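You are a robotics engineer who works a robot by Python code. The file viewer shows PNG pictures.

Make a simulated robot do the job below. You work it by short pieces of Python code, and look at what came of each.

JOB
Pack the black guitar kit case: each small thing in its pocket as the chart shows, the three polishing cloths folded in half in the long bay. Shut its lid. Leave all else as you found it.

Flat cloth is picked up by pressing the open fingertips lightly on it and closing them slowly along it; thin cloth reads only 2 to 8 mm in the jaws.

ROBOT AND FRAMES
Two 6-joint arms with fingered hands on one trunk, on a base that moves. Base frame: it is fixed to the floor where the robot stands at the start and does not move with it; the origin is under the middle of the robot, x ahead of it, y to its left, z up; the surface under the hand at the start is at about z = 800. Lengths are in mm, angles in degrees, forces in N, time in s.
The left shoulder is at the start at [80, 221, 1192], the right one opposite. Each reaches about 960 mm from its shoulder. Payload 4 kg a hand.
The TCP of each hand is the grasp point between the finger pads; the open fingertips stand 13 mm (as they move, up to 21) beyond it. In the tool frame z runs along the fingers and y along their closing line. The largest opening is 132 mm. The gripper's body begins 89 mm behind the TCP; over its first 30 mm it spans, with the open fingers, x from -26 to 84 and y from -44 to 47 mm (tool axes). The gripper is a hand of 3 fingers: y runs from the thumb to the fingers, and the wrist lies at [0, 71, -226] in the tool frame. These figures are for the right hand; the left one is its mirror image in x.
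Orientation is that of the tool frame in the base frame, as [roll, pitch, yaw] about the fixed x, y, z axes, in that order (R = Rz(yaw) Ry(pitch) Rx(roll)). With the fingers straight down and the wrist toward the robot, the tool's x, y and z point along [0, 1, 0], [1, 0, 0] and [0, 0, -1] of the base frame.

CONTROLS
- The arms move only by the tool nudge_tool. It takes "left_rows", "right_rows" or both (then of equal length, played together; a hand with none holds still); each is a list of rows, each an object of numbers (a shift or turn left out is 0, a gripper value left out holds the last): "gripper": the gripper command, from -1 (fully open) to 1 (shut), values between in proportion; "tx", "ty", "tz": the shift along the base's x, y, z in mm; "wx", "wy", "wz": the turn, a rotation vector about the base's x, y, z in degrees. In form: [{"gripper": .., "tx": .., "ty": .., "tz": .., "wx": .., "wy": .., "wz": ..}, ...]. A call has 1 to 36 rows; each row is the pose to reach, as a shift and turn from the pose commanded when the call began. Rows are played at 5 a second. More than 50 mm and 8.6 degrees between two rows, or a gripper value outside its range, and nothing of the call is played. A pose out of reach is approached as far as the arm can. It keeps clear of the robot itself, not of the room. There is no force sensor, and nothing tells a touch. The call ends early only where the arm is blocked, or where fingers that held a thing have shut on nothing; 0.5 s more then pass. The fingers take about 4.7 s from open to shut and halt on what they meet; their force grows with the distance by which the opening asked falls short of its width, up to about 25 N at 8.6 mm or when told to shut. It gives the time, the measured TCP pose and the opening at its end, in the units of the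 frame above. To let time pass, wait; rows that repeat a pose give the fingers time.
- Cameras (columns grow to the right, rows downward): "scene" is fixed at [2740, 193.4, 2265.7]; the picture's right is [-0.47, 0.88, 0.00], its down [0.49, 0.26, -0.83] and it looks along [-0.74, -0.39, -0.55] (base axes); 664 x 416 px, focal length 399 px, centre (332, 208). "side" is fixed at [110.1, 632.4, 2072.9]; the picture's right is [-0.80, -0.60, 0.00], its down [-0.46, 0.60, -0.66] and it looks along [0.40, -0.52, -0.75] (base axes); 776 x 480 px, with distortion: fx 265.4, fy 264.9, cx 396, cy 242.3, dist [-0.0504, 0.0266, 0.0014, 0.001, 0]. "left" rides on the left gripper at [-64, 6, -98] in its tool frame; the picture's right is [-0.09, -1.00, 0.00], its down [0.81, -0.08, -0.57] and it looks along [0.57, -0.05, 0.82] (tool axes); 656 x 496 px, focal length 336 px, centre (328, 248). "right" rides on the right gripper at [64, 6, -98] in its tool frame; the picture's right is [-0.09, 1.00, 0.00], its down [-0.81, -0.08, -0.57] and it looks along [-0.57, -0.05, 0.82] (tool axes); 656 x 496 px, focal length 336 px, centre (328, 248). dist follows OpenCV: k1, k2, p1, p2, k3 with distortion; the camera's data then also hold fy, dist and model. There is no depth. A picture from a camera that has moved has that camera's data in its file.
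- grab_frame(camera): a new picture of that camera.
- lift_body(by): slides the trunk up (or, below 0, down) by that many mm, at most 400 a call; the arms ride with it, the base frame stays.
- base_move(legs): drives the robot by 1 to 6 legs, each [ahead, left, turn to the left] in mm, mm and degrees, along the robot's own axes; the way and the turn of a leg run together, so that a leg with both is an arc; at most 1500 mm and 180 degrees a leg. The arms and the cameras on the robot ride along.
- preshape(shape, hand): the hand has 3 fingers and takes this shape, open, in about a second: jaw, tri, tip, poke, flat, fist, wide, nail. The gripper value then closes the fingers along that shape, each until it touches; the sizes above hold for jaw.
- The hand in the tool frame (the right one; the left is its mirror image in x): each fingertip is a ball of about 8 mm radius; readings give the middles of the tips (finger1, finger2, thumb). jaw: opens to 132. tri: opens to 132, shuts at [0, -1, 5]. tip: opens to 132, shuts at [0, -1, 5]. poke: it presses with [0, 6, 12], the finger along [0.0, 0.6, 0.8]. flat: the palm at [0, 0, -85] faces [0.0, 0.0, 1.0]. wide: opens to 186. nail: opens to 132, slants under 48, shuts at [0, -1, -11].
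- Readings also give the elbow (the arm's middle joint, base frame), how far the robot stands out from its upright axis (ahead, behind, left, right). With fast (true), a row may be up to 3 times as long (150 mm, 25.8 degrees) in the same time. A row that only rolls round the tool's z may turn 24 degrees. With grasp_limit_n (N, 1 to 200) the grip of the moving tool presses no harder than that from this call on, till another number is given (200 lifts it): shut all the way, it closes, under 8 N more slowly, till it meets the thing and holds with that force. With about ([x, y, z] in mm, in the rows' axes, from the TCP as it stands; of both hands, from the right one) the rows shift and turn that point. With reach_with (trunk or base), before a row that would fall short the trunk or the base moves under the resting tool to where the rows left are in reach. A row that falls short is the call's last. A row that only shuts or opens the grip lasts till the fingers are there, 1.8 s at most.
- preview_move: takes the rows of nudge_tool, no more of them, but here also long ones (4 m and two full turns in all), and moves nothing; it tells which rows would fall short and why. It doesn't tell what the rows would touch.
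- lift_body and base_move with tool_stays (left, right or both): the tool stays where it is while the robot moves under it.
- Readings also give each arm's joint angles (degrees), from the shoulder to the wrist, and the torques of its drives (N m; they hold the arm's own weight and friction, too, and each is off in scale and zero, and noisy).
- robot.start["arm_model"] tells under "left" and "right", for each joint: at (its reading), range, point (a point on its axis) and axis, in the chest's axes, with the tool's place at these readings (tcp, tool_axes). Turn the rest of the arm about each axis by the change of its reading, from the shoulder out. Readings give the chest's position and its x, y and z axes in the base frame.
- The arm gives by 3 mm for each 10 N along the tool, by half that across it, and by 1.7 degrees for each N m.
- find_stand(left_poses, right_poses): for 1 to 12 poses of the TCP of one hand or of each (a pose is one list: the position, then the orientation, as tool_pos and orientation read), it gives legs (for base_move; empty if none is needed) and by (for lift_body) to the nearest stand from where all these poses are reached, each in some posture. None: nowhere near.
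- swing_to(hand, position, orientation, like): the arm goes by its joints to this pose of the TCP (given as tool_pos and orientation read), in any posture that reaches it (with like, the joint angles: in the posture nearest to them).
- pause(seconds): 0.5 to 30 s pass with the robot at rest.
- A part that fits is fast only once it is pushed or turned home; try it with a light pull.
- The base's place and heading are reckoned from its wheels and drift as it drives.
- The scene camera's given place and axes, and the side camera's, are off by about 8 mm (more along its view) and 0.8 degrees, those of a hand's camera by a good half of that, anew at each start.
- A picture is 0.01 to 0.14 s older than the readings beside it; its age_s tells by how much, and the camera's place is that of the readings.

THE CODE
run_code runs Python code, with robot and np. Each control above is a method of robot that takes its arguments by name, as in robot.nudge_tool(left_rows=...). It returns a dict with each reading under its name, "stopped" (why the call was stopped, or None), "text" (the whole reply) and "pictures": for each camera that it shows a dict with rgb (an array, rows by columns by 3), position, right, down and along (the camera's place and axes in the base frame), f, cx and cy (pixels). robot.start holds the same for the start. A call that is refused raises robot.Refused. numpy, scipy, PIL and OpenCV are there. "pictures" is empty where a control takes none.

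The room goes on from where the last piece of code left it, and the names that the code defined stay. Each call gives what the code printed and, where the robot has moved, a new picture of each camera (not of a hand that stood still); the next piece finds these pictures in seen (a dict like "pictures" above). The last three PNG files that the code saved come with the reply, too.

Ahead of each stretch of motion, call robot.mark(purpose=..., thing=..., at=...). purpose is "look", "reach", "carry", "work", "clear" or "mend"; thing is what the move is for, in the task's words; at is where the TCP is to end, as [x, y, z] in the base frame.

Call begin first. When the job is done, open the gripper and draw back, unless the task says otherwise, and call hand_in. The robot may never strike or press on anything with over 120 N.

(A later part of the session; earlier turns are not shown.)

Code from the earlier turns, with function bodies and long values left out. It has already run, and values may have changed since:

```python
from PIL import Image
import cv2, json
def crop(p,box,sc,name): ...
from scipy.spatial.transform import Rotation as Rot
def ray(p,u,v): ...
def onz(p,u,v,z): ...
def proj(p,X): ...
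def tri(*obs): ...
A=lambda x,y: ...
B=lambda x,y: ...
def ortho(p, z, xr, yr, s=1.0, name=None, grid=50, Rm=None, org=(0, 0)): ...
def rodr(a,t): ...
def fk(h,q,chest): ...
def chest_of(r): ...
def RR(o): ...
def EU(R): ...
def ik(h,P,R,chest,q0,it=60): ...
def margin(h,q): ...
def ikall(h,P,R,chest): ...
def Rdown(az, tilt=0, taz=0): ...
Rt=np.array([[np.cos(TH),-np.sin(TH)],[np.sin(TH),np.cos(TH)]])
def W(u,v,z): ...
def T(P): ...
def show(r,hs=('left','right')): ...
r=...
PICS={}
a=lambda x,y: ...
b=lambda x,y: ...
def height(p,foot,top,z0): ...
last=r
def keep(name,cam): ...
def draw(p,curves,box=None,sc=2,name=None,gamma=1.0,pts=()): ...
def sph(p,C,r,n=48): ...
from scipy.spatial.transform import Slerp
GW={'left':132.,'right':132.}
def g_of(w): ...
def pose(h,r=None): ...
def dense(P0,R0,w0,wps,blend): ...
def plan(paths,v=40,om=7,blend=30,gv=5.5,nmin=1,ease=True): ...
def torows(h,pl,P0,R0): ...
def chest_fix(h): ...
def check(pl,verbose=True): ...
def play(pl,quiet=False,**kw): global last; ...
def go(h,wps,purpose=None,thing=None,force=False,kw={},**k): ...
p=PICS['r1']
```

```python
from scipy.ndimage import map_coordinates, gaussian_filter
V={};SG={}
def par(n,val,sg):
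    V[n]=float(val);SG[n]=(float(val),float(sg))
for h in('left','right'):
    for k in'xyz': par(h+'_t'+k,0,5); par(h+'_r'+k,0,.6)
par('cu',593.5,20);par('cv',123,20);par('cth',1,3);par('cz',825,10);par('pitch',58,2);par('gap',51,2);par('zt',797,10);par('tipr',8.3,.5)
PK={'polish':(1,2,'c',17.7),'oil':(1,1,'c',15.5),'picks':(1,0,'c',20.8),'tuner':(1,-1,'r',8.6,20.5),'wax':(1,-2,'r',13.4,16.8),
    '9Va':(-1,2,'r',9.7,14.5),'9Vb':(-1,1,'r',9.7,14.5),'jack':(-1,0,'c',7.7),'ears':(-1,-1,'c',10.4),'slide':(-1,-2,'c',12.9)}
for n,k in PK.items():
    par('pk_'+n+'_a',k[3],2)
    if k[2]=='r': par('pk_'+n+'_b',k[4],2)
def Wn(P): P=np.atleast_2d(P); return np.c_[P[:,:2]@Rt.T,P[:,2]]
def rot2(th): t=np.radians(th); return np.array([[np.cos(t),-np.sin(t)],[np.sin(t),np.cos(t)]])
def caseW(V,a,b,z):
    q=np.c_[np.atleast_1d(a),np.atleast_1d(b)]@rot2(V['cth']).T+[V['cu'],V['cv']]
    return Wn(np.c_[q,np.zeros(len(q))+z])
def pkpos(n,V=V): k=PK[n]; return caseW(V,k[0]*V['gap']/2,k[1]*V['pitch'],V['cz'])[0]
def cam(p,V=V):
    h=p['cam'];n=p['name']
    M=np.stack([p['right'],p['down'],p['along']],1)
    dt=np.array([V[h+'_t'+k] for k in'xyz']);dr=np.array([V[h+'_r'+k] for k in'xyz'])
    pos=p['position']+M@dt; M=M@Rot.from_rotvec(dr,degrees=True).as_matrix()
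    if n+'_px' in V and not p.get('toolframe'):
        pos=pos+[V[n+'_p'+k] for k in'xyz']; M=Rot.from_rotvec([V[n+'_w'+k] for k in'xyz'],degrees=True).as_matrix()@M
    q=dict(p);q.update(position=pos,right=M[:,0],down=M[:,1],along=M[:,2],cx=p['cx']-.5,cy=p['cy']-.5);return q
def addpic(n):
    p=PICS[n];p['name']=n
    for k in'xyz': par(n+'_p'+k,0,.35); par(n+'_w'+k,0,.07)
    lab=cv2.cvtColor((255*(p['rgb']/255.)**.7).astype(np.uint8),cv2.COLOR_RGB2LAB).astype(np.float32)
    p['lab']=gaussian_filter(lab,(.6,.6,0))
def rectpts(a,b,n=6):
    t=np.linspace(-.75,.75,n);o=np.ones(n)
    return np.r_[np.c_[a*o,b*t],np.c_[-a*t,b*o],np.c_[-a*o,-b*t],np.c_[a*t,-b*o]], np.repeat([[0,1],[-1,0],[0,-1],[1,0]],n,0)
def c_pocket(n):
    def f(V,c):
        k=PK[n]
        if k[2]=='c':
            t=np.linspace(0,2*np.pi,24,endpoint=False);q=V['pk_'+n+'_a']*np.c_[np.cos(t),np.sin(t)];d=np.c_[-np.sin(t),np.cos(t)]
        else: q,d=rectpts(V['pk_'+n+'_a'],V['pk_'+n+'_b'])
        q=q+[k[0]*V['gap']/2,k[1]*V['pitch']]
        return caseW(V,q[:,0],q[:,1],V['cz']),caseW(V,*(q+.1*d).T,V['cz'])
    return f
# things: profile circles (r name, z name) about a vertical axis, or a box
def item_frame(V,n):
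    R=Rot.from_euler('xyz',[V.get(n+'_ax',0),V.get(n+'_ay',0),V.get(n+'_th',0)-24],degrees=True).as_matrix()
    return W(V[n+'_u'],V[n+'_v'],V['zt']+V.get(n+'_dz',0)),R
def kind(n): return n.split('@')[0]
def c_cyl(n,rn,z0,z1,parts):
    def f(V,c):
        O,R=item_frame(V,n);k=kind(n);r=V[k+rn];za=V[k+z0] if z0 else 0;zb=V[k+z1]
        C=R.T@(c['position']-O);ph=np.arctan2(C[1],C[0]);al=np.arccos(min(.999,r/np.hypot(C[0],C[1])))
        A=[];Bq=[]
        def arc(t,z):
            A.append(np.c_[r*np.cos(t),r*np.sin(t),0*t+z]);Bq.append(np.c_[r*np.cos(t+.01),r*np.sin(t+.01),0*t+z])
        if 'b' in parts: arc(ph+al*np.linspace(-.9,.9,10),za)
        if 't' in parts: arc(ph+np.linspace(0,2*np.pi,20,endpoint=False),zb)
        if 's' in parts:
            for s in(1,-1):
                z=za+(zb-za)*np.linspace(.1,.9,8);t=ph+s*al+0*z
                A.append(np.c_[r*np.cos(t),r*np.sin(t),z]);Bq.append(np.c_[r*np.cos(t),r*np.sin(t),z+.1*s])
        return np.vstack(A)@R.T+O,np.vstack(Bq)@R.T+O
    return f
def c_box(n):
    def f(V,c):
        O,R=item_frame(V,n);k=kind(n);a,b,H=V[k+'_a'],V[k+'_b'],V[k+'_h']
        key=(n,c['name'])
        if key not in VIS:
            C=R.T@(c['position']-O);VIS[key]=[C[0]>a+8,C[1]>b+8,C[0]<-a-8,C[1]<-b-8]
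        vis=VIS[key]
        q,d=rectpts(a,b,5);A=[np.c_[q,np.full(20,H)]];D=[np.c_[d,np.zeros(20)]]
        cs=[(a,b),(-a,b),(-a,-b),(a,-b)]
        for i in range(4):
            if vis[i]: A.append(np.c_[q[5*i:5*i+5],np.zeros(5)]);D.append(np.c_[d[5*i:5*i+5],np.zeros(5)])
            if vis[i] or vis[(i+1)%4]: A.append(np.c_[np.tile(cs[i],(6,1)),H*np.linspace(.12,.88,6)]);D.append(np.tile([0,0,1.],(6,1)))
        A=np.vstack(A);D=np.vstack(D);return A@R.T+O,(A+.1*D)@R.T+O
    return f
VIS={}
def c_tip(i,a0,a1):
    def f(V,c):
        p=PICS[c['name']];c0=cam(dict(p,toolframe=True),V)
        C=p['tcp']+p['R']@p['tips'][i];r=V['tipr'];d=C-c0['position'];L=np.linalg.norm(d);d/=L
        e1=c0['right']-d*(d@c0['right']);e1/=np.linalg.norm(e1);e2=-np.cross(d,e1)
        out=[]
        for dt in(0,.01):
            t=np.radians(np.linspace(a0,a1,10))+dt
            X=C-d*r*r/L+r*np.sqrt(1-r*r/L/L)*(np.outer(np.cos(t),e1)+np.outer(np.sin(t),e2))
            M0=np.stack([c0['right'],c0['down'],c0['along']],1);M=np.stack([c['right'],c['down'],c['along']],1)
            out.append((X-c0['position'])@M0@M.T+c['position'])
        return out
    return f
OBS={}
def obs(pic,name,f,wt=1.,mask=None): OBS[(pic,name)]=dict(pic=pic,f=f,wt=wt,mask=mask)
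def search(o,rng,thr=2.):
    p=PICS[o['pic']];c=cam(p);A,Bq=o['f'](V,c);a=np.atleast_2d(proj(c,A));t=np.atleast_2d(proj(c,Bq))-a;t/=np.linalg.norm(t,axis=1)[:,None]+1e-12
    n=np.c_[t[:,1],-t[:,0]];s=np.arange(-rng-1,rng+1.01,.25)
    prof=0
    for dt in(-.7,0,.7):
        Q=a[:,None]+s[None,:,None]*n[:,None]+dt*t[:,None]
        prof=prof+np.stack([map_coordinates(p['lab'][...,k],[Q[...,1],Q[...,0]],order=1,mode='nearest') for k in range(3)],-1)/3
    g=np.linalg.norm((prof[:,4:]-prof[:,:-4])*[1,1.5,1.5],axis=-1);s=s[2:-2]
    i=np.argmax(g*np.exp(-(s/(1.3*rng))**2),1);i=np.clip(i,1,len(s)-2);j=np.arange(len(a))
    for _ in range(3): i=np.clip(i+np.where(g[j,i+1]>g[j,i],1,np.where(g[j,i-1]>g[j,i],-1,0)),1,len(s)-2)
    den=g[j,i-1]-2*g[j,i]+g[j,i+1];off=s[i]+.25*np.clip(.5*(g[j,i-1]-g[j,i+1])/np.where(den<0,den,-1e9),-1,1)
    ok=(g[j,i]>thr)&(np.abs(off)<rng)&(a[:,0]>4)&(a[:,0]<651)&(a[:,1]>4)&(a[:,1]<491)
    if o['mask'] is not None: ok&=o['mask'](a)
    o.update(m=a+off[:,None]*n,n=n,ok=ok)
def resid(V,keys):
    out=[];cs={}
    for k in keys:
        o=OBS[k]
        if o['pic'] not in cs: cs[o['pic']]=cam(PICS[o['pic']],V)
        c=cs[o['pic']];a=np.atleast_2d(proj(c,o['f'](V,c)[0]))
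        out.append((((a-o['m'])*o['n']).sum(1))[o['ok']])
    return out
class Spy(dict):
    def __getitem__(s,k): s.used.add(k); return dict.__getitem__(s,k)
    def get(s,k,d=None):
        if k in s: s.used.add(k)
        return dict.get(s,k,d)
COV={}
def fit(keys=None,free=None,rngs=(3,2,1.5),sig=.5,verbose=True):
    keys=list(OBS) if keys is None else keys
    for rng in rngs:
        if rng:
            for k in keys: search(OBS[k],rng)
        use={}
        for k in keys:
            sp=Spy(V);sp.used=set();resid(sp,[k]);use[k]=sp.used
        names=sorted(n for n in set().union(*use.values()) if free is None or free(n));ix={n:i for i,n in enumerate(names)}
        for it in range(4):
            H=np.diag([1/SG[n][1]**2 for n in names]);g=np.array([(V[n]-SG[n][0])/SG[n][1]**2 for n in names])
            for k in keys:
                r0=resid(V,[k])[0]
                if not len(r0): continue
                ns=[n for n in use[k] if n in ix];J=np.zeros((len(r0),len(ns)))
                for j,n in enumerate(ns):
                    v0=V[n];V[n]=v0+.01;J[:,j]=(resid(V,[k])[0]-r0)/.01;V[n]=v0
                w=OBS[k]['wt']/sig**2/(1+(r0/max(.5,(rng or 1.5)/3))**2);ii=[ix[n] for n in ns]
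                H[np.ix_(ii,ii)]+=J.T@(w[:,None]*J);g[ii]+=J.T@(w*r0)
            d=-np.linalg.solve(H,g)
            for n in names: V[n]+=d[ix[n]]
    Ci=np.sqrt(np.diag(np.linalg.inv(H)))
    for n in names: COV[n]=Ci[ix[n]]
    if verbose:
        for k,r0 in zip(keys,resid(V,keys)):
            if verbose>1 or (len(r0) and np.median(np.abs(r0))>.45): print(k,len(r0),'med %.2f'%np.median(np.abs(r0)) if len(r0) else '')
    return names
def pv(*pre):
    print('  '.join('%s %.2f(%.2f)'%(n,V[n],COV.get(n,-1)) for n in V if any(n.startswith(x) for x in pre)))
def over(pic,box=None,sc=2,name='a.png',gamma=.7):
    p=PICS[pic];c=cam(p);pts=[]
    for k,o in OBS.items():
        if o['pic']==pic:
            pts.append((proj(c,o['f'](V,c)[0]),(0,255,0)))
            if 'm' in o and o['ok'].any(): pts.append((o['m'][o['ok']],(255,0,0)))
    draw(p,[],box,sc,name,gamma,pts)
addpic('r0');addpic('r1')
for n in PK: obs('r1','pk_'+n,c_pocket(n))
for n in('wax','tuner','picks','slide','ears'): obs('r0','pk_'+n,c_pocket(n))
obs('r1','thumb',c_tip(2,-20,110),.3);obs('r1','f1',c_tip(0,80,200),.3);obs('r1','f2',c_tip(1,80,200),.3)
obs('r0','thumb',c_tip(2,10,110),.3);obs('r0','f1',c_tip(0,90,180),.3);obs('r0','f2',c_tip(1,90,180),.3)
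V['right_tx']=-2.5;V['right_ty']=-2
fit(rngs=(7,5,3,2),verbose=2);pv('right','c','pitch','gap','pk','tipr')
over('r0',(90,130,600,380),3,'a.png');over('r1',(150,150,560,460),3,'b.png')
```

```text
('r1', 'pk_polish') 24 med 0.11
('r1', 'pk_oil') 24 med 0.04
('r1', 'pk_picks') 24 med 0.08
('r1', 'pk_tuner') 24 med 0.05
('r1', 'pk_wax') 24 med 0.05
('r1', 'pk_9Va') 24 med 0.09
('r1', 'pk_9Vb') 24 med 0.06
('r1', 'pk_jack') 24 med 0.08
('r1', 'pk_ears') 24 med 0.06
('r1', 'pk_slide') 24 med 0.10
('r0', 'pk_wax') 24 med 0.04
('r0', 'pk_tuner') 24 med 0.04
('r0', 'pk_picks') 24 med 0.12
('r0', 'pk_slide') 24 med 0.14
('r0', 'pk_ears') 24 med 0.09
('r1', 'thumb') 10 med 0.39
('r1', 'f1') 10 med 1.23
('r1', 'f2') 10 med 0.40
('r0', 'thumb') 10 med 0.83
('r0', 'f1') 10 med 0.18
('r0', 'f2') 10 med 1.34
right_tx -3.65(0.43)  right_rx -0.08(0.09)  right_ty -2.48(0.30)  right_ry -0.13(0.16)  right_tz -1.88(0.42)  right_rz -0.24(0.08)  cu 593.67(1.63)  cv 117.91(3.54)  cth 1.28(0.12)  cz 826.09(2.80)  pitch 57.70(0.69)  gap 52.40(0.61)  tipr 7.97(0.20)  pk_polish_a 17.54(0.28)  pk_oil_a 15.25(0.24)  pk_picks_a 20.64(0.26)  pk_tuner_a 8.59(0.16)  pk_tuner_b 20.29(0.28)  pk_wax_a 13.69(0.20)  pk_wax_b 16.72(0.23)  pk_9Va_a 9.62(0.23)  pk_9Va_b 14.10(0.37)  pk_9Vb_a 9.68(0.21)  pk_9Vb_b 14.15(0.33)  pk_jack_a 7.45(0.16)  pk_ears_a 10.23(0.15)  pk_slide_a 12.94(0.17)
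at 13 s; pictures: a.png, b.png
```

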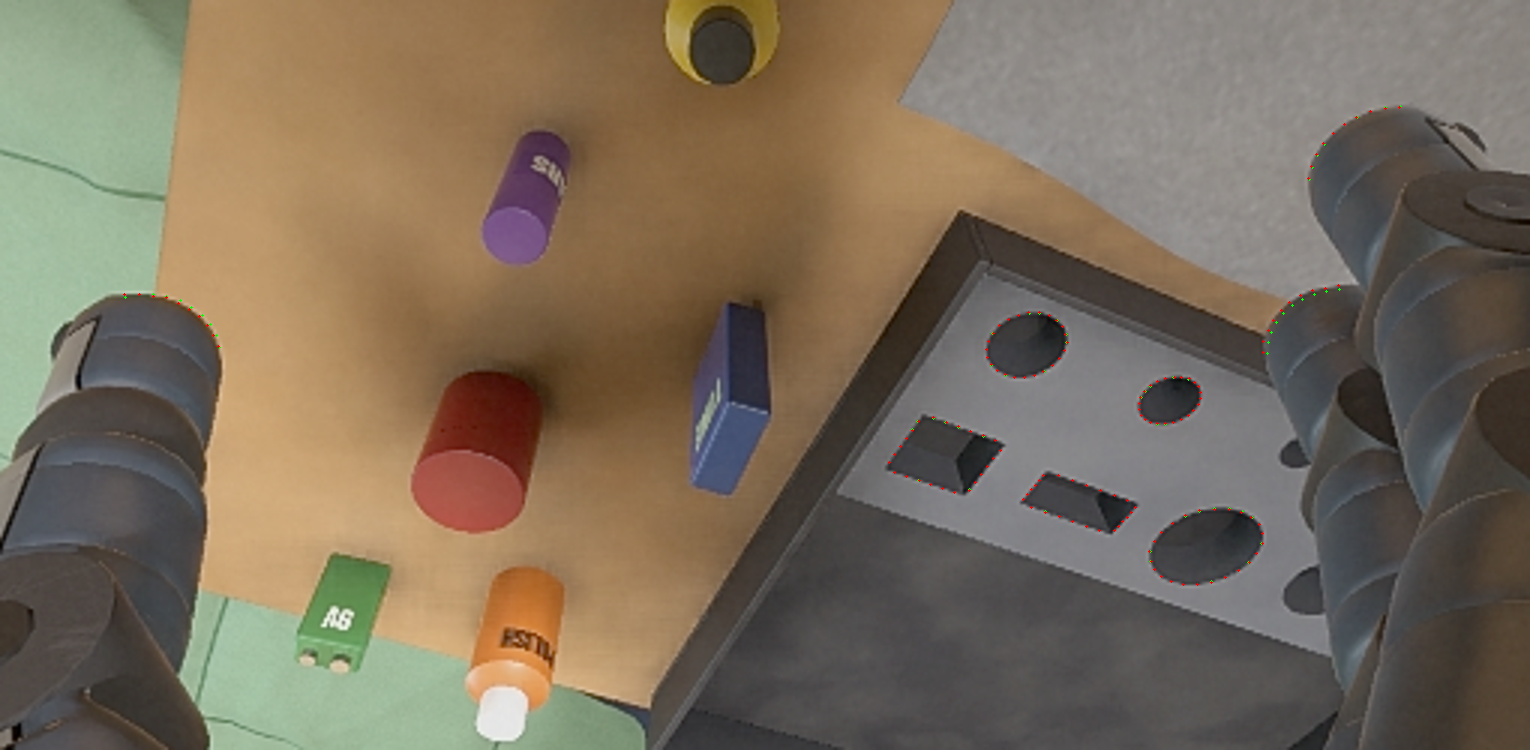

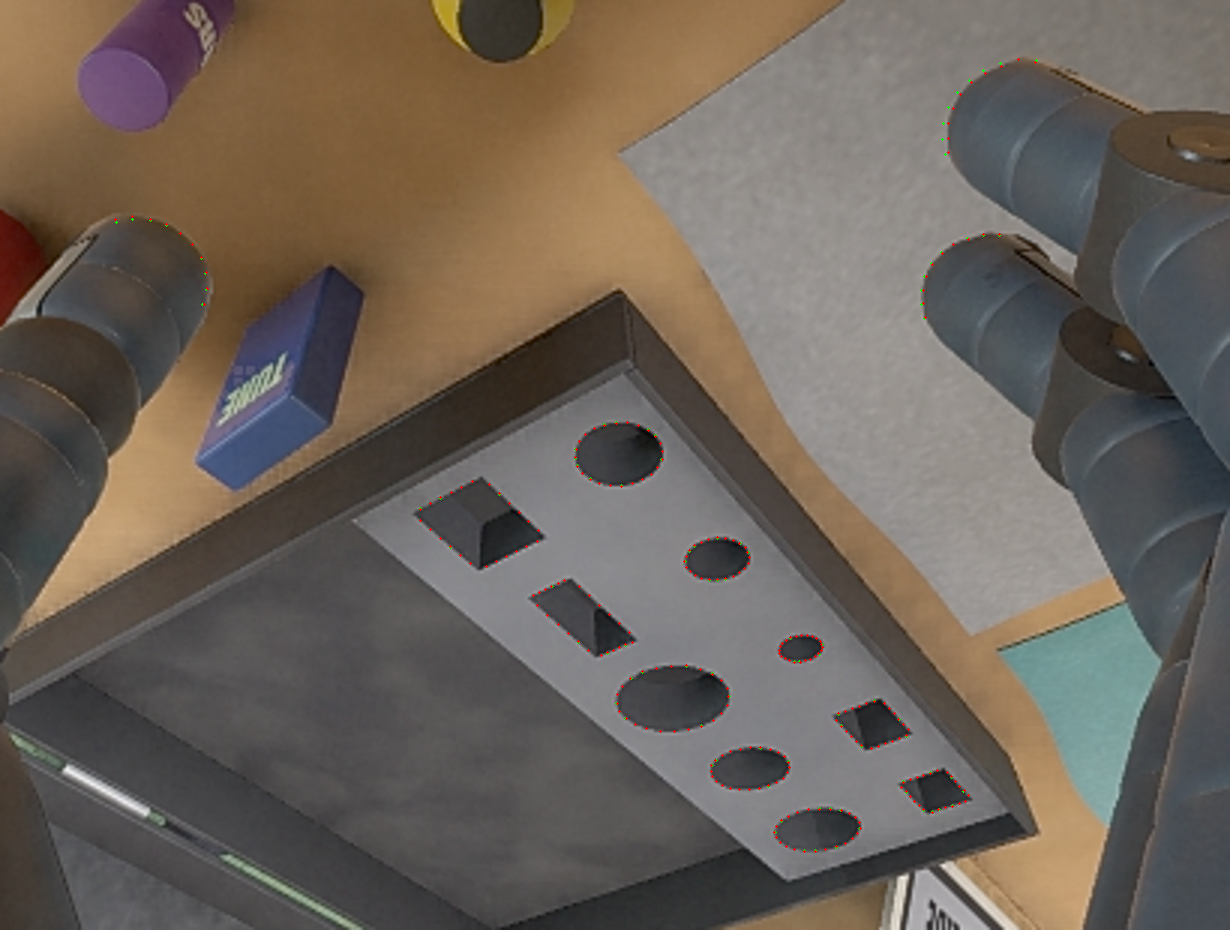

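```python
def item(n,u,v,th=None,**dims):
    par(n+'_u',u,10);par(n+'_v',v,10)
    if th is not None: par(n+'_th',th,10)
    for k,x in dims.items(): par(kind(n)+'_'+k,x,5)
c0=cam(PICS['r0']);c1=cam(PICS['r1'])
a0=lambda x,y:(c0,170+x/4-.5,90+y/4-.5)
a1=lambda x,y:(c1,160+x/5-.5,85+y/5-.5)
for n,x,y in(('oil cap',(642,228),(784,358)),('ears top',(367,474),(157,474)),('tuner t1',(651,698),(437,985)),('tuner t2',(706,710),(502,1033)),('tuner t3',(656,821),(340,1141)),('tuner t4',(602,808),(277,1095)),('tuner b1',(651,565),(501,768)),('tuner b2',(697,572),(557,815))):
    X,e=tri(a0(*x),a1(*y));print(n,T(X),e)
print('picks top',T(onz(*a0(305,814),843)),'9V',T(onz(*a0(118,1033),843)),'polish',T(onz(*a0(347,1127),869)))
```

```text
oil cap [ 511.6 -135.9  864.1] [0.3, 0.3]
ears top [ 583.7 -164.8  855.9] [0.1, 0.1]
tuner t1 [606.9 -89.5 862.4] [0.3, 0.3]
tuner t2 [606.8 -75.9 860.1] [0.0, 0.0]
tuner t3 [649.1 -68.7 852.8] [0.3, 0.3]
tuner t4 [646.7 -84.  856.8] [0.2, 0.2]
tuner b1 [610.  -87.6 801.6] [0.2, 0.2]
tuner b2 [603.3 -78.1 809.4] [0.5, 0.5]
picks top [ 692.9 -148.   843. ] 9V [ 801.3 -173.1  843. ] polish [ 778.8 -104.7  869. ]
at 13 s; pictures: none, as the robot has not moved
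```

```python
V['zt']=800
item('oil',511.6,-135.9,r=13.7,h1=42,rc=7.8,h2=50,h=64)
item('ears',583.7,-164.8,r=8.6,h=56)
item('picks',692,-148,r=19,h=45)
item('tuner',627.5,-79,7,a=18.5,b=7,h=58)
item('9V',798,-172.5,6,a=8,b=12.7,h=45)
item('polish',776,-104,r=16,h1=48,rc=7.8,h2=56,h=70)
def obs_item(pic,n,wt=1.,mask=None):
    k=kind(n)
    if k in('oil','polish'):
        obs(pic,n+'_body',c_cyl(n,'_r',None,'_h1','bst'),wt,mask);obs(pic,n+'_cap',c_cyl(n,'_rc','_h2','_h','st'),wt,mask)
    elif k+'_r' in V: obs(pic,n,c_cyl(n,'_r',None,'_h','bst'),wt,mask)
    else: obs(pic,n,c_box(n),wt,mask)
for n in('oil','ears','picks','tuner','9V','polish'): obs_item('r0',n)
for n in('oil','ears','tuner','9V'): obs_item('r1',n)
obs_item('r1','picks',mask=lambda a:(a[:,0]-160)*1.0+(a[:,1]-235)*.85<-4)
ks=[k for k in OBS if not k[1].startswith('pk_') and k[1] not in('thumb','f1','f2')]
fit(ks,free=lambda n:n.split('_')[0] in('oil','ears','picks','tuner','9V','polish'),rngs=(5,3,2),verbose=0)
fit(rngs=(2,1.5),verbose=1)
pv('right','c','pitch','gap','zt','tipr')
for n in('oil','ears','picks','tuner','9V','polish'): pv(n)
over('r0',(170,90,370,390),4,'a.png');over('r1',(0,85,360,325),4,'b.png')
```

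```text
('r1', 'f1') 7 med 1.33
('r1', 'f2') 10 med 0.61
('r0', 'thumb') 10 med 0.62
('r0', 'f2') 7 med 1.39
right_tx -3.11(0.27)  right_rx -0.10(0.09)  right_ty -2.85(0.32)  right_ry -0.28(0.10)  right_tz -1.50(0.47)  right_rz -0.30(0.08)  cu 593.47(1.16)  cv 116.89(2.14)  cth 1.31(0.12)  cz 826.03(1.81)  pitch 57.48(0.42)  gap 52.33(0.38)  zt 801.06(1.95)  tipr 8.26(0.24)
oil_u 512.14(0.52)  oil_v -135.41(0.44)  oil_r 14.34(0.12)  oil_h1 43.71(0.74)  oil_rc 7.87(0.07)  oil_h2 50.16(5.00)  oil_h 61.14(0.74)
ears_u 585.09(0.98)  ears_v -164.66(0.41)  ears_r 8.95(0.08)  ears_h 52.82(0.50)
picks_u 691.36(1.71)  picks_v -148.31(0.59)  picks_r 19.23(0.16)  picks_h 44.40(0.41)
tuner_u 626.97(1.27)  tuner_v -79.87(0.82)  tuner_th 5.47(0.33)  tuner_a 18.41(0.18)  tuner_b 6.99(0.09)  tuner_h 56.82(0.50)
9V_u 797.38(2.47)  9V_v -173.76(0.74)  9V_th 4.93(0.74)  9V_a 6.50(0.24)  9V_b 12.97(0.12)  9V_h 42.86(0.39)
polish_u 781.66(2.38)  polish_v -104.24(0.87)  polish_r 16.22(0.19)  polish_h1 41.88(0.52)  polish_rc 9.16(0.15)  polish_h2 56.06(5.00)  polish_h 66.30(0.61)
at 13 s; pictures: a.png, b.png
```

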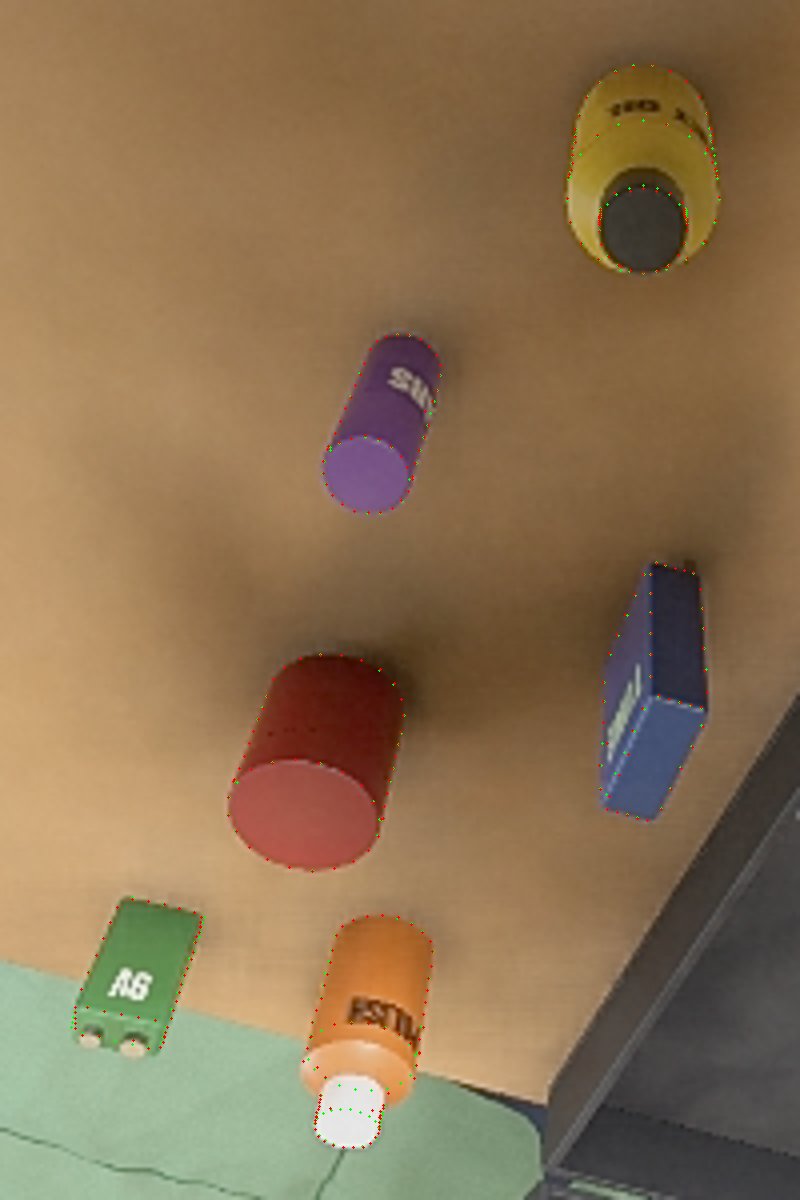

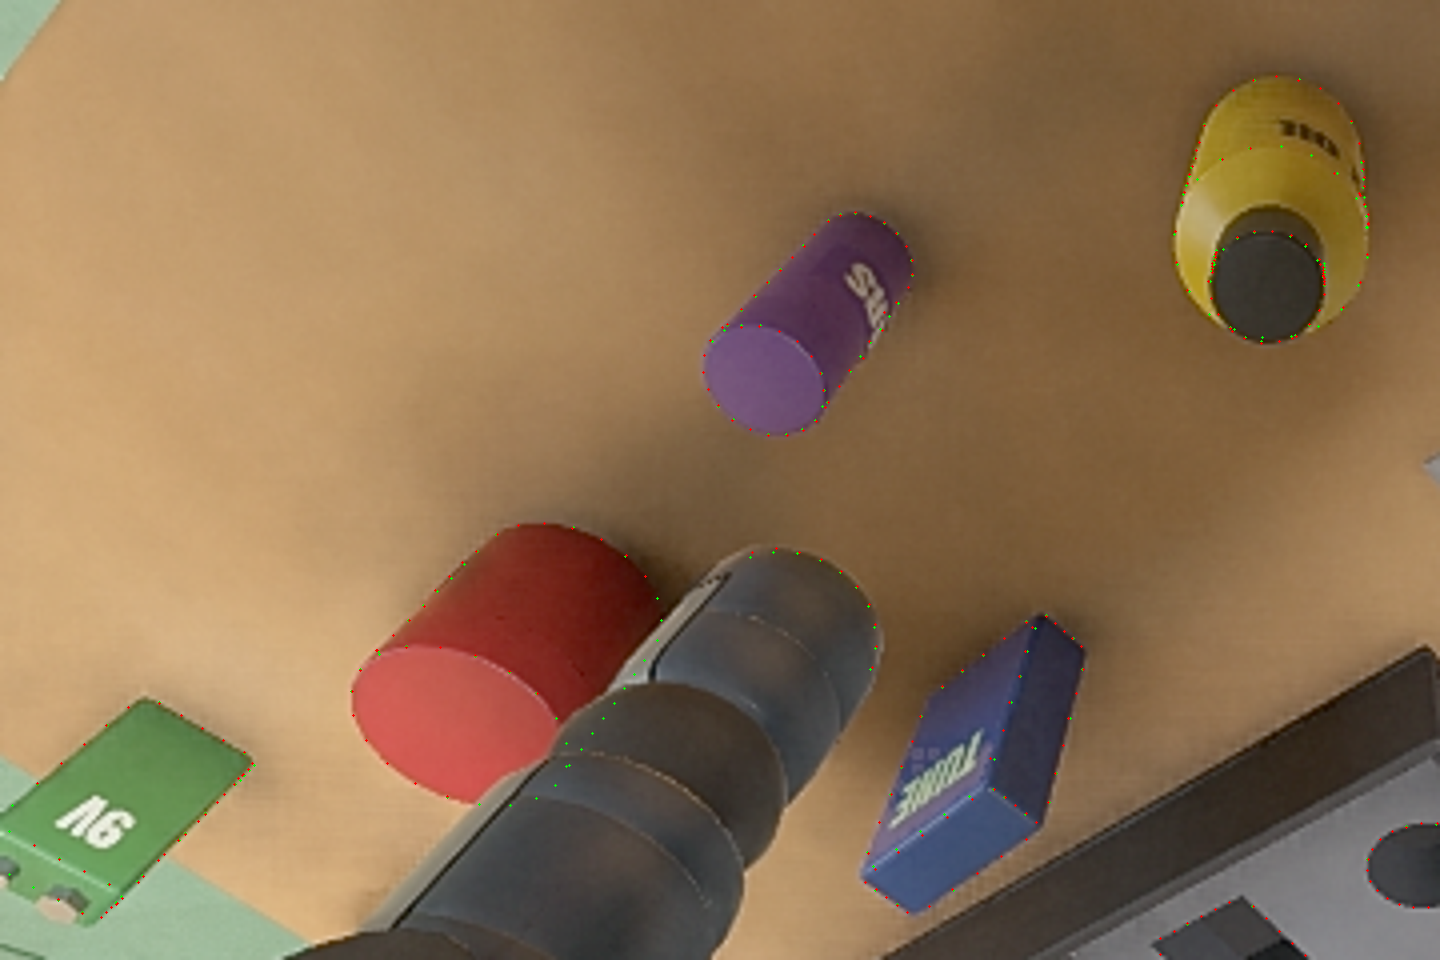

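```python
def ipos(n,z): return W(V[n+'_u'],V[n+'_v'],z)
go('right',[(ipos('oil',886),Rdown(112),52)],'reach','fret oil',gv=6.5)
p=keep('r2','right'); print(p['R'].T@(p['position']-p['tcp']),p['tips'])
```

```text
right 10 rows; margin 16 err 0.0 elbow z 1038 q [   9.1  -11.8    0.   121.3  -33.3  -86.2 -125.5]
t 16.0 stopped: None
  right T [ 512.  -135.6  886.7] miss [-0.2 -0.1  0.7] [-0.1  0.3  0.3] w 49.8 q [   9.  -12.    0.  121.  -33.  -86. -126.]
[ 64.2   6.5 -98.9] [[ 11.3  31.8   5.3]
 [-11.7  31.9   4.8]
 [ -0.6 -32.5   3.6]]
at 16 s; pictures: scene, right, side
```

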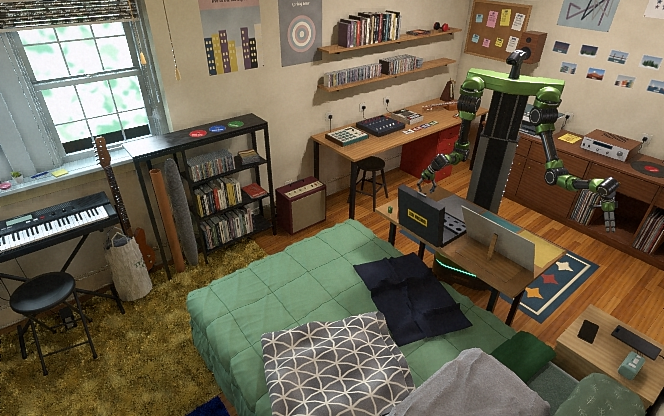

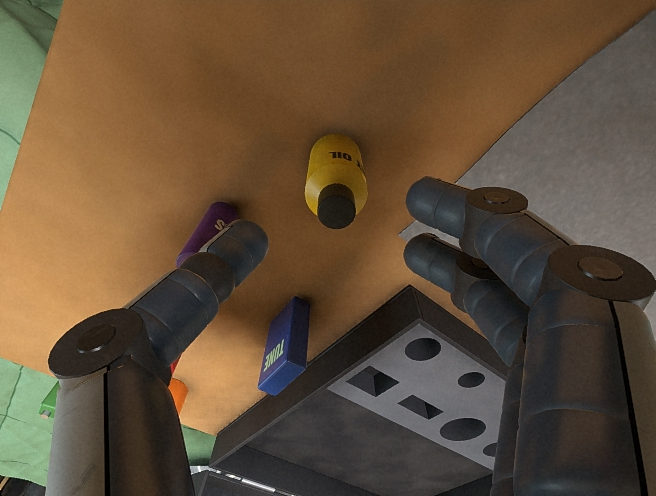

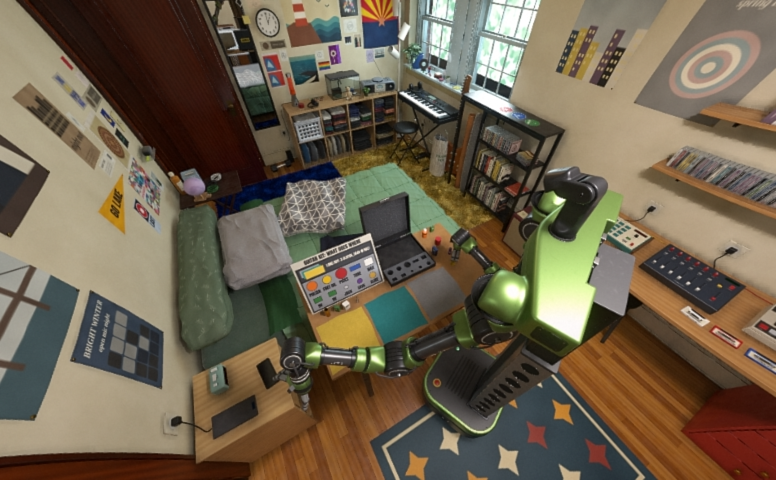

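```python
addpic('r2')
for n in('wax','tuner','picks','slide','ears'): obs('r2','pk_'+n,c_pocket(n))
obs_item('r2','oil');obs_item('r2','tuner')
obs('r2','thumb',c_tip(2,-30,110),.3);obs('r2','f1',c_tip(0,80,210),.3);obs('r2','f2',c_tip(1,80,210),.3)
for k in[('r0','polish_cap'),('r0','9V'),('r1','9V'),('r0','polish_body')]: OBS[k]['wt']=.05
# the told tip readings are noisy: give each its own offset
_ct=c_tip
def c_tip(i,a0,a1,pic):
    for k in'xyz': par('%s_tip%d%s'%(pic,i,k),0,.4)
    f0=_ct(i,a0,a1)
    def f(V,c):
        p=PICS[pic];t0=p['tips'].copy();p['tips']=t0.copy();p['tips'][i]+=[V['%s_tip%d%s'%(pic,i,k)] for k in'xyz']
        try: return f0(V,c)
        finally: p['tips']=t0
    return f
def obs_tips(pic,which=(0,1,2),R=((80,205),(80,205),(-25,110))):
    for i in which:
        a0,a1=R[i]
        if PICS[pic]['cam']=='left': a0,a1=180-a1,180-a0
        obs(pic,('f1','f2','thumb')[i],c_tip(i,a0,a1,pic),.3)
obs_tips('r0',R=((90,180),(90,180),(10,110)));obs_tips('r1');obs_tips('r2')
fit(rngs=(3,2,1.5),verbose=1)
pv('right','c','pitch','gap','zt','tipr','r2_p')
for n in('oil','ears','picks','tuner','9V','polish'): pv(n)
def intool(p,u,v,x):
    c=cam(p);o,d=ray(c,u,v);o=p['R'].T@(o-p['tcp']);d=p['R'].T@d;return o+d*(x-o[0])/d[0]
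p=PICS['r2']
print(intool(p,497,200,22),intool(p,527,203,22),intool(p,600,270,23.5),intool(p,655,280,23.5),intool(p,97,338,11.5),intool(p,49,362,11.5))
over('r2',(160,110,530,460),3.5,'a.png')
```

```text
('r0', 'polish_body') 42 med 0.48
('r2', 'thumb') 4 med 1.26
right_tx -3.31(0.33)  right_rx -0.07(0.07)  right_ty -2.35(0.28)  right_ry -0.28(0.12)  right_tz -1.61(0.52)  right_rz -0.31(0.14)  cu 593.29(1.03)  cv 115.93(1.48)  cth 1.31(0.18)  cz 827.21(1.15)  pitch 57.25(0.28)  gap 52.14(0.26)  zt 802.71(1.25)  tipr 7.92(0.18)  r2_px -0.17(0.24)  r2_py -0.03(0.24)  r2_pz -0.16(0.31)
oil_u 512.17(0.40)  oil_v -135.58(0.39)  oil_r 14.26(0.08)  oil_h1 44.21(0.45)  oil_rc 7.89(0.05)  oil_h2 50.02(5.00)  oil_h 61.14(0.48)
ears_u 584.85(0.70)  ears_v -164.63(0.45)  ears_r 8.91(0.07)  ears_h 52.57(0.40)
picks_u 690.60(1.17)  picks_v -148.33(0.73)  picks_r 19.15(0.13)  picks_h 44.18(0.33)
tuner_u 626.44(0.87)  tuner_v -80.30(0.71)  tuner_th 5.47(0.30)  tuner_a 18.35(0.13)  tuner_b 6.94(0.07)  tuner_h 56.59(0.35)
9V_u 796.07(2.23)  9V_v -173.66(1.08)  9V_th 5.21(3.14)  9V_a 6.49(1.03)  9V_b 12.87(0.38)  9V_h 42.70(1.08)
polish_u 777.04(3.67)  polish_v -105.05(1.27)  polish_r 16.00(0.71)  polish_h1 44.54(2.65)  polish_rc 8.95(0.59)  polish_h2 56.00(5.00)  polish_h 68.47(2.45)
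[ 22.   44.4 -17.2] [ 22.   50.9 -20. ] [ 23.5  50.1 -49.4] [ 23.5  57.2 -53. ] [ 11.5 -55.  -48.3] [ 11.5 -62.2 -54.3]
at 16 s; pictures: a.png
```

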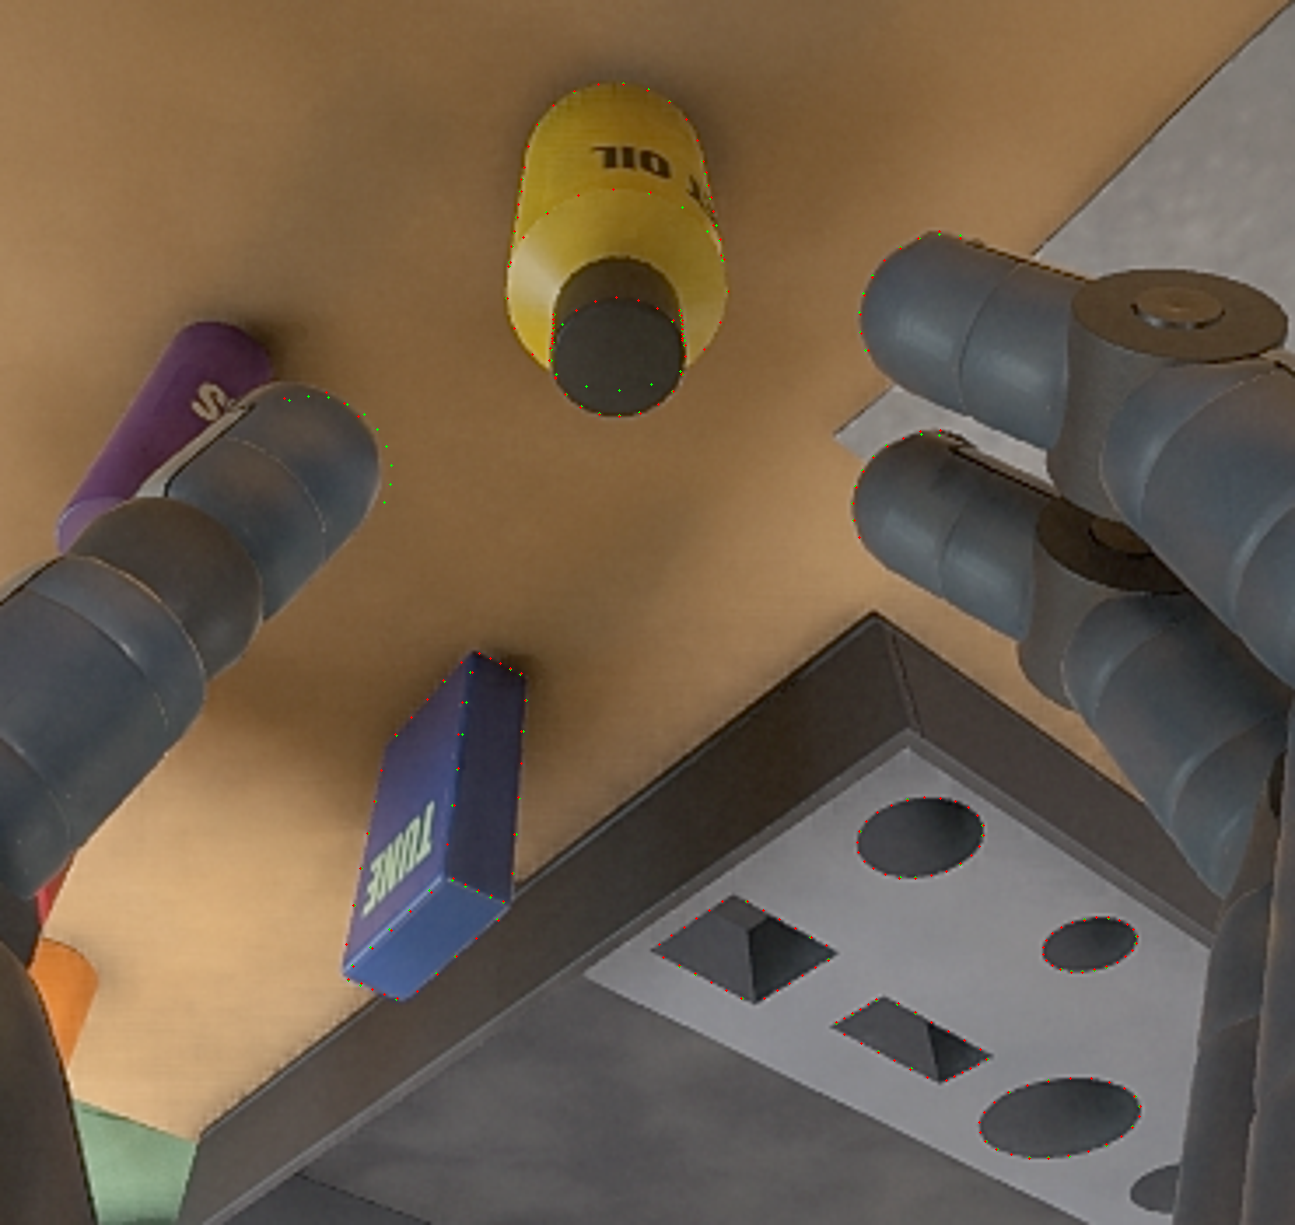

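```python
def shut(h,F=8,n=1,w=0):
    global last
    last=robot.nudge_tool(**{h+'_rows':[dict(gripper=g_of(w))]*n},grasp_limit_n=F); GW[h]=w
    print('t',last['clock'],'stopped',last['stopped'],'w',last[h+'_gripper_width'],'tips',last[h+'_fingertips'],'T',T(pose(h)[0]))
go('right',[(ipos('oil',843.5),Rdown(112),42)],'reach','fret oil',v=16)
shut('right',8)
p=keep('r3','right')
```

```text
right 5 rows; margin 26 err 0.0 elbow z 1038 q [   9.1  -12.9    0.   115.1  -33.8  -80.  -121.5]
t 17.4 stopped: None
  right T [ 511.8 -135.6  843.1] miss [-0.3  0.2 -0.4] [ 0.  -0.1 -0.2] w 43.0 q [   9.  -13.    0.  115.  -34.  -80. -121.]
t 19.1 stopped None w 22.0 tips [[12.3, 17.2, 4.9], [-11.8, 17.6, 4.9], [-0.5, -19.7, 4.0]] T [ 511.7 -135.5  843.2]
at 19 s; pictures: scene, right, side
```

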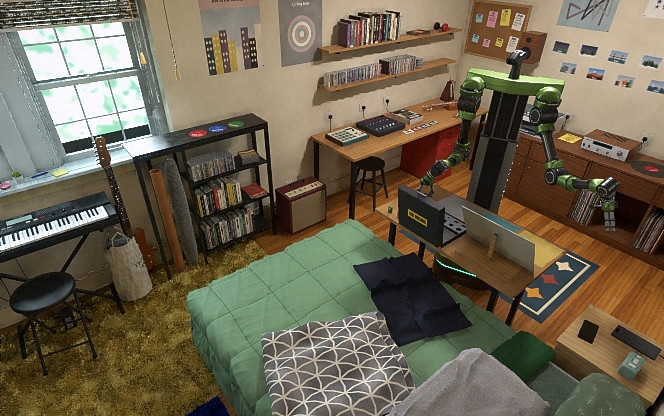

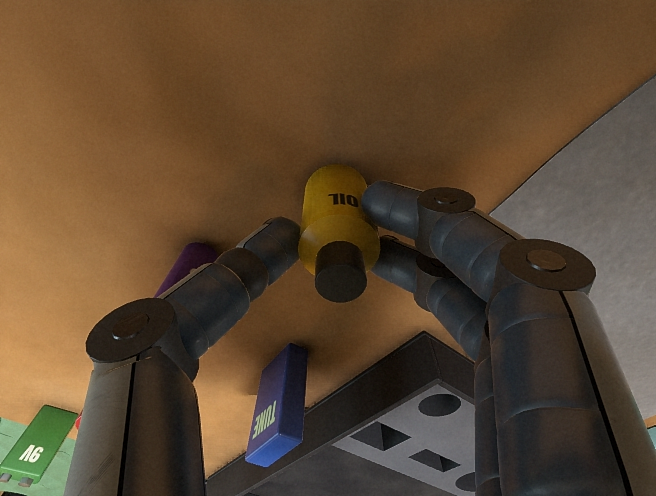

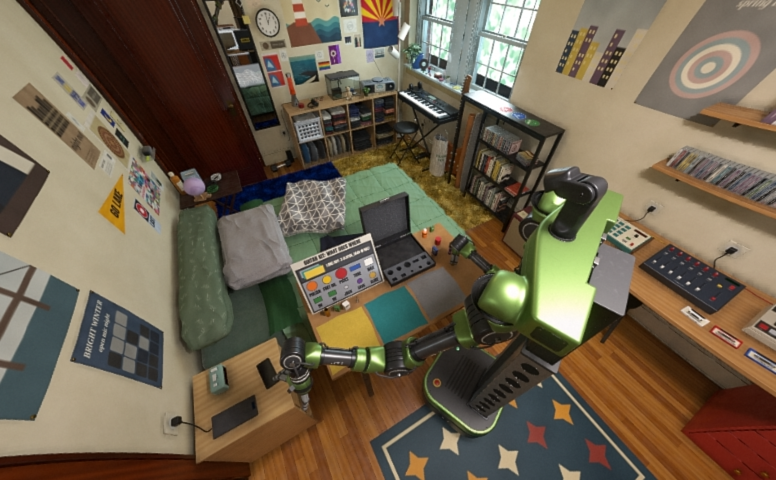

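```python
HELD={}
def hold(h,n):
    O,R=item_frame(V,n);P,Rh=pose(h);HELD[h]=dict(n=n,O=Rh.T@(O-P),R=Rh.T@R)
def held_init(h,pic):
    H=HELD[h];n=H['n']+'@'+pic;P,Rh=pose(h);O=P+Rh@H['O'];e=EU(Rh@H['R']);t=T(O)
    par(n+'_u',t[0],3);par(n+'_v',t[1],3);par(n+'_dz',t[2]-V['zt'],.7);par(n+'_ax',e[0],4);par(n+'_ay',e[1],4);par(n+'_th',e[2]+24,5)
    return n
def tcp_for(h,target,Rh): return np.array(target)-Rh@HELD[h]['O']
hold('right','oil');print(HELD)
P,R=pose('right');R1=Rdown(138);tg=tcp_for('right',pkpos('oil')+[0,0,18],R1)
go('right',[(P+[0,0,80],R),(tg+[0,0,45],R1),(tg,R1)],'carry','fret oil',blend=40)
p=keep('r4','right')
```

```text
{'right': {'n': 'oil', 'O': array([-0.1, -0.4, 40.5]), 'R': array([[-0.7, -0.7, -0. ],
       [-0.7,  0.7, -0. ],
       [ 0. ,  0. , -1. ]])}}
right 13 rows; margin 20 err 0.0 elbow z 1035 q [ -19.7   22.     0.    80.9  -35.1  -82.1 -119.7]
t 23.1 stopped: None
  right T [618.1 173.9 885.9] miss [ 0.5 -0.   0.2] [-0.1 -0.1 -0.2] w 23.2 q [ -20.   22.    0.   81.  -35.  -82. -120.]
at 23 s; pictures: scene, right, side
```

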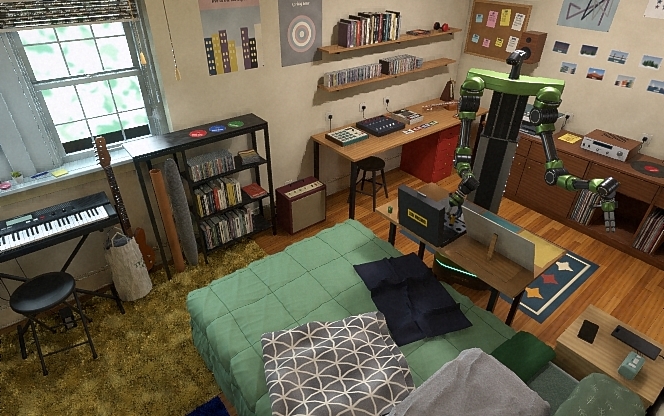

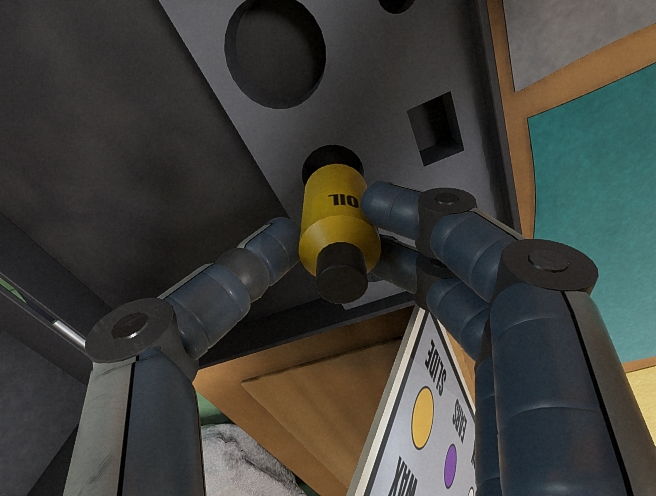

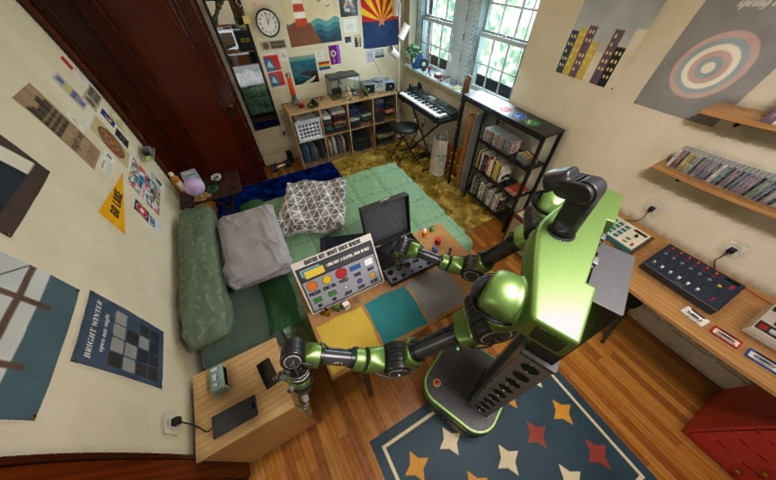

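```python
addpic('r3');addpic('r4')
for n in('wax','tuner','slide'): obs('r3','pk_'+n,c_pocket(n))
obs_item('r3','tuner');obs_item('r3','9V',.05)
for n in('picks','9Vb','jack'): obs('r4','pk_'+n,c_pocket(n))
obs('r4','pk_oil',c_pocket('oil'),mask=lambda a:a[:,1]<168)
n=held_init('right','r4')
obs_item('r4',n,mask=lambda a:~((a[:,0]>360)&(a[:,1]>180)&(a[:,1]<232)))
fit([k for k in OBS if k[0]=='r4' and '@' in k[1]],free=lambda x:'@' in x,rngs=(5,3),verbose=0)
fit(rngs=(6,3,2,1.5),verbose=1)
pv('right','c','pitch','gap','zt','tipr','r4_p','r3_p','pk_');pv('oil')
O,Ri=item_frame(V,n);print('bottom-pocket',T(O)-T(pkpos('oil')),'axis',Ri[:,2]*57.3)
over('r4',(200,0,490,320),4,'a.png',.55)
```

```text
('r2', 'thumb') 8 med 1.36
right_tx -2.73(0.24)  right_rx -0.05(0.05)  right_ty -2.17(0.25)  right_ry -0.45(0.07)  right_tz -1.78(0.50)  right_rz -0.16(0.07)  cu 594.15(0.36)  cv 115.31(0.45)  cth 1.11(0.08)  cz 827.51(0.58)  pitch 57.11(0.09)  gap 52.10(0.09)  zt 802.81(0.66)  tipr 7.67(0.18)  pk_polish_a 17.38(0.19)  pk_oil_a 15.36(0.08)  pk_picks_a 20.64(0.05)  pk_tuner_a 8.58(0.09)  pk_tuner_b 20.10(0.10)  pk_wax_a 13.64(0.09)  pk_wax_b 16.61(0.09)  pk_9Va_a 9.56(0.19)  pk_9Va_b 13.95(0.32)  pk_9Vb_a 9.74(0.06)  pk_9Vb_b 14.21(0.07)  pk_jack_a 7.65(0.07)  pk_ears_a 10.20(0.07)  pk_slide_a 12.89(0.05)  r3_px -0.00(0.25)  r3_py 0.04(0.24)  r3_pz -0.05(0.25)  r4_px -0.12(0.33)  r4_py 0.06(0.33)  r4_pz -0.09(0.26)
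oil_u 512.13(0.31)  oil_v -135.52(0.31)  oil_r 14.27(0.05)  oil_h1 44.17(0.30)  oil_rc 7.90(0.03)  oil_h2 49.98(5.00)  oil_h 61.40(0.32)  oil@r4_u 618.11(0.42)  oil@r4_v 174.24(0.52)  oil@r4_dz 43.47(0.37)  oil@r4_ax -1.09(0.17)  oil@r4_ay -0.41(0.21)  oil@r4_th 26.00(5.00)
bottom-pocket [-1.   1.3 18.8] axis [-0.5  1.1 57.3]
at 23 s; pictures: a.png
```

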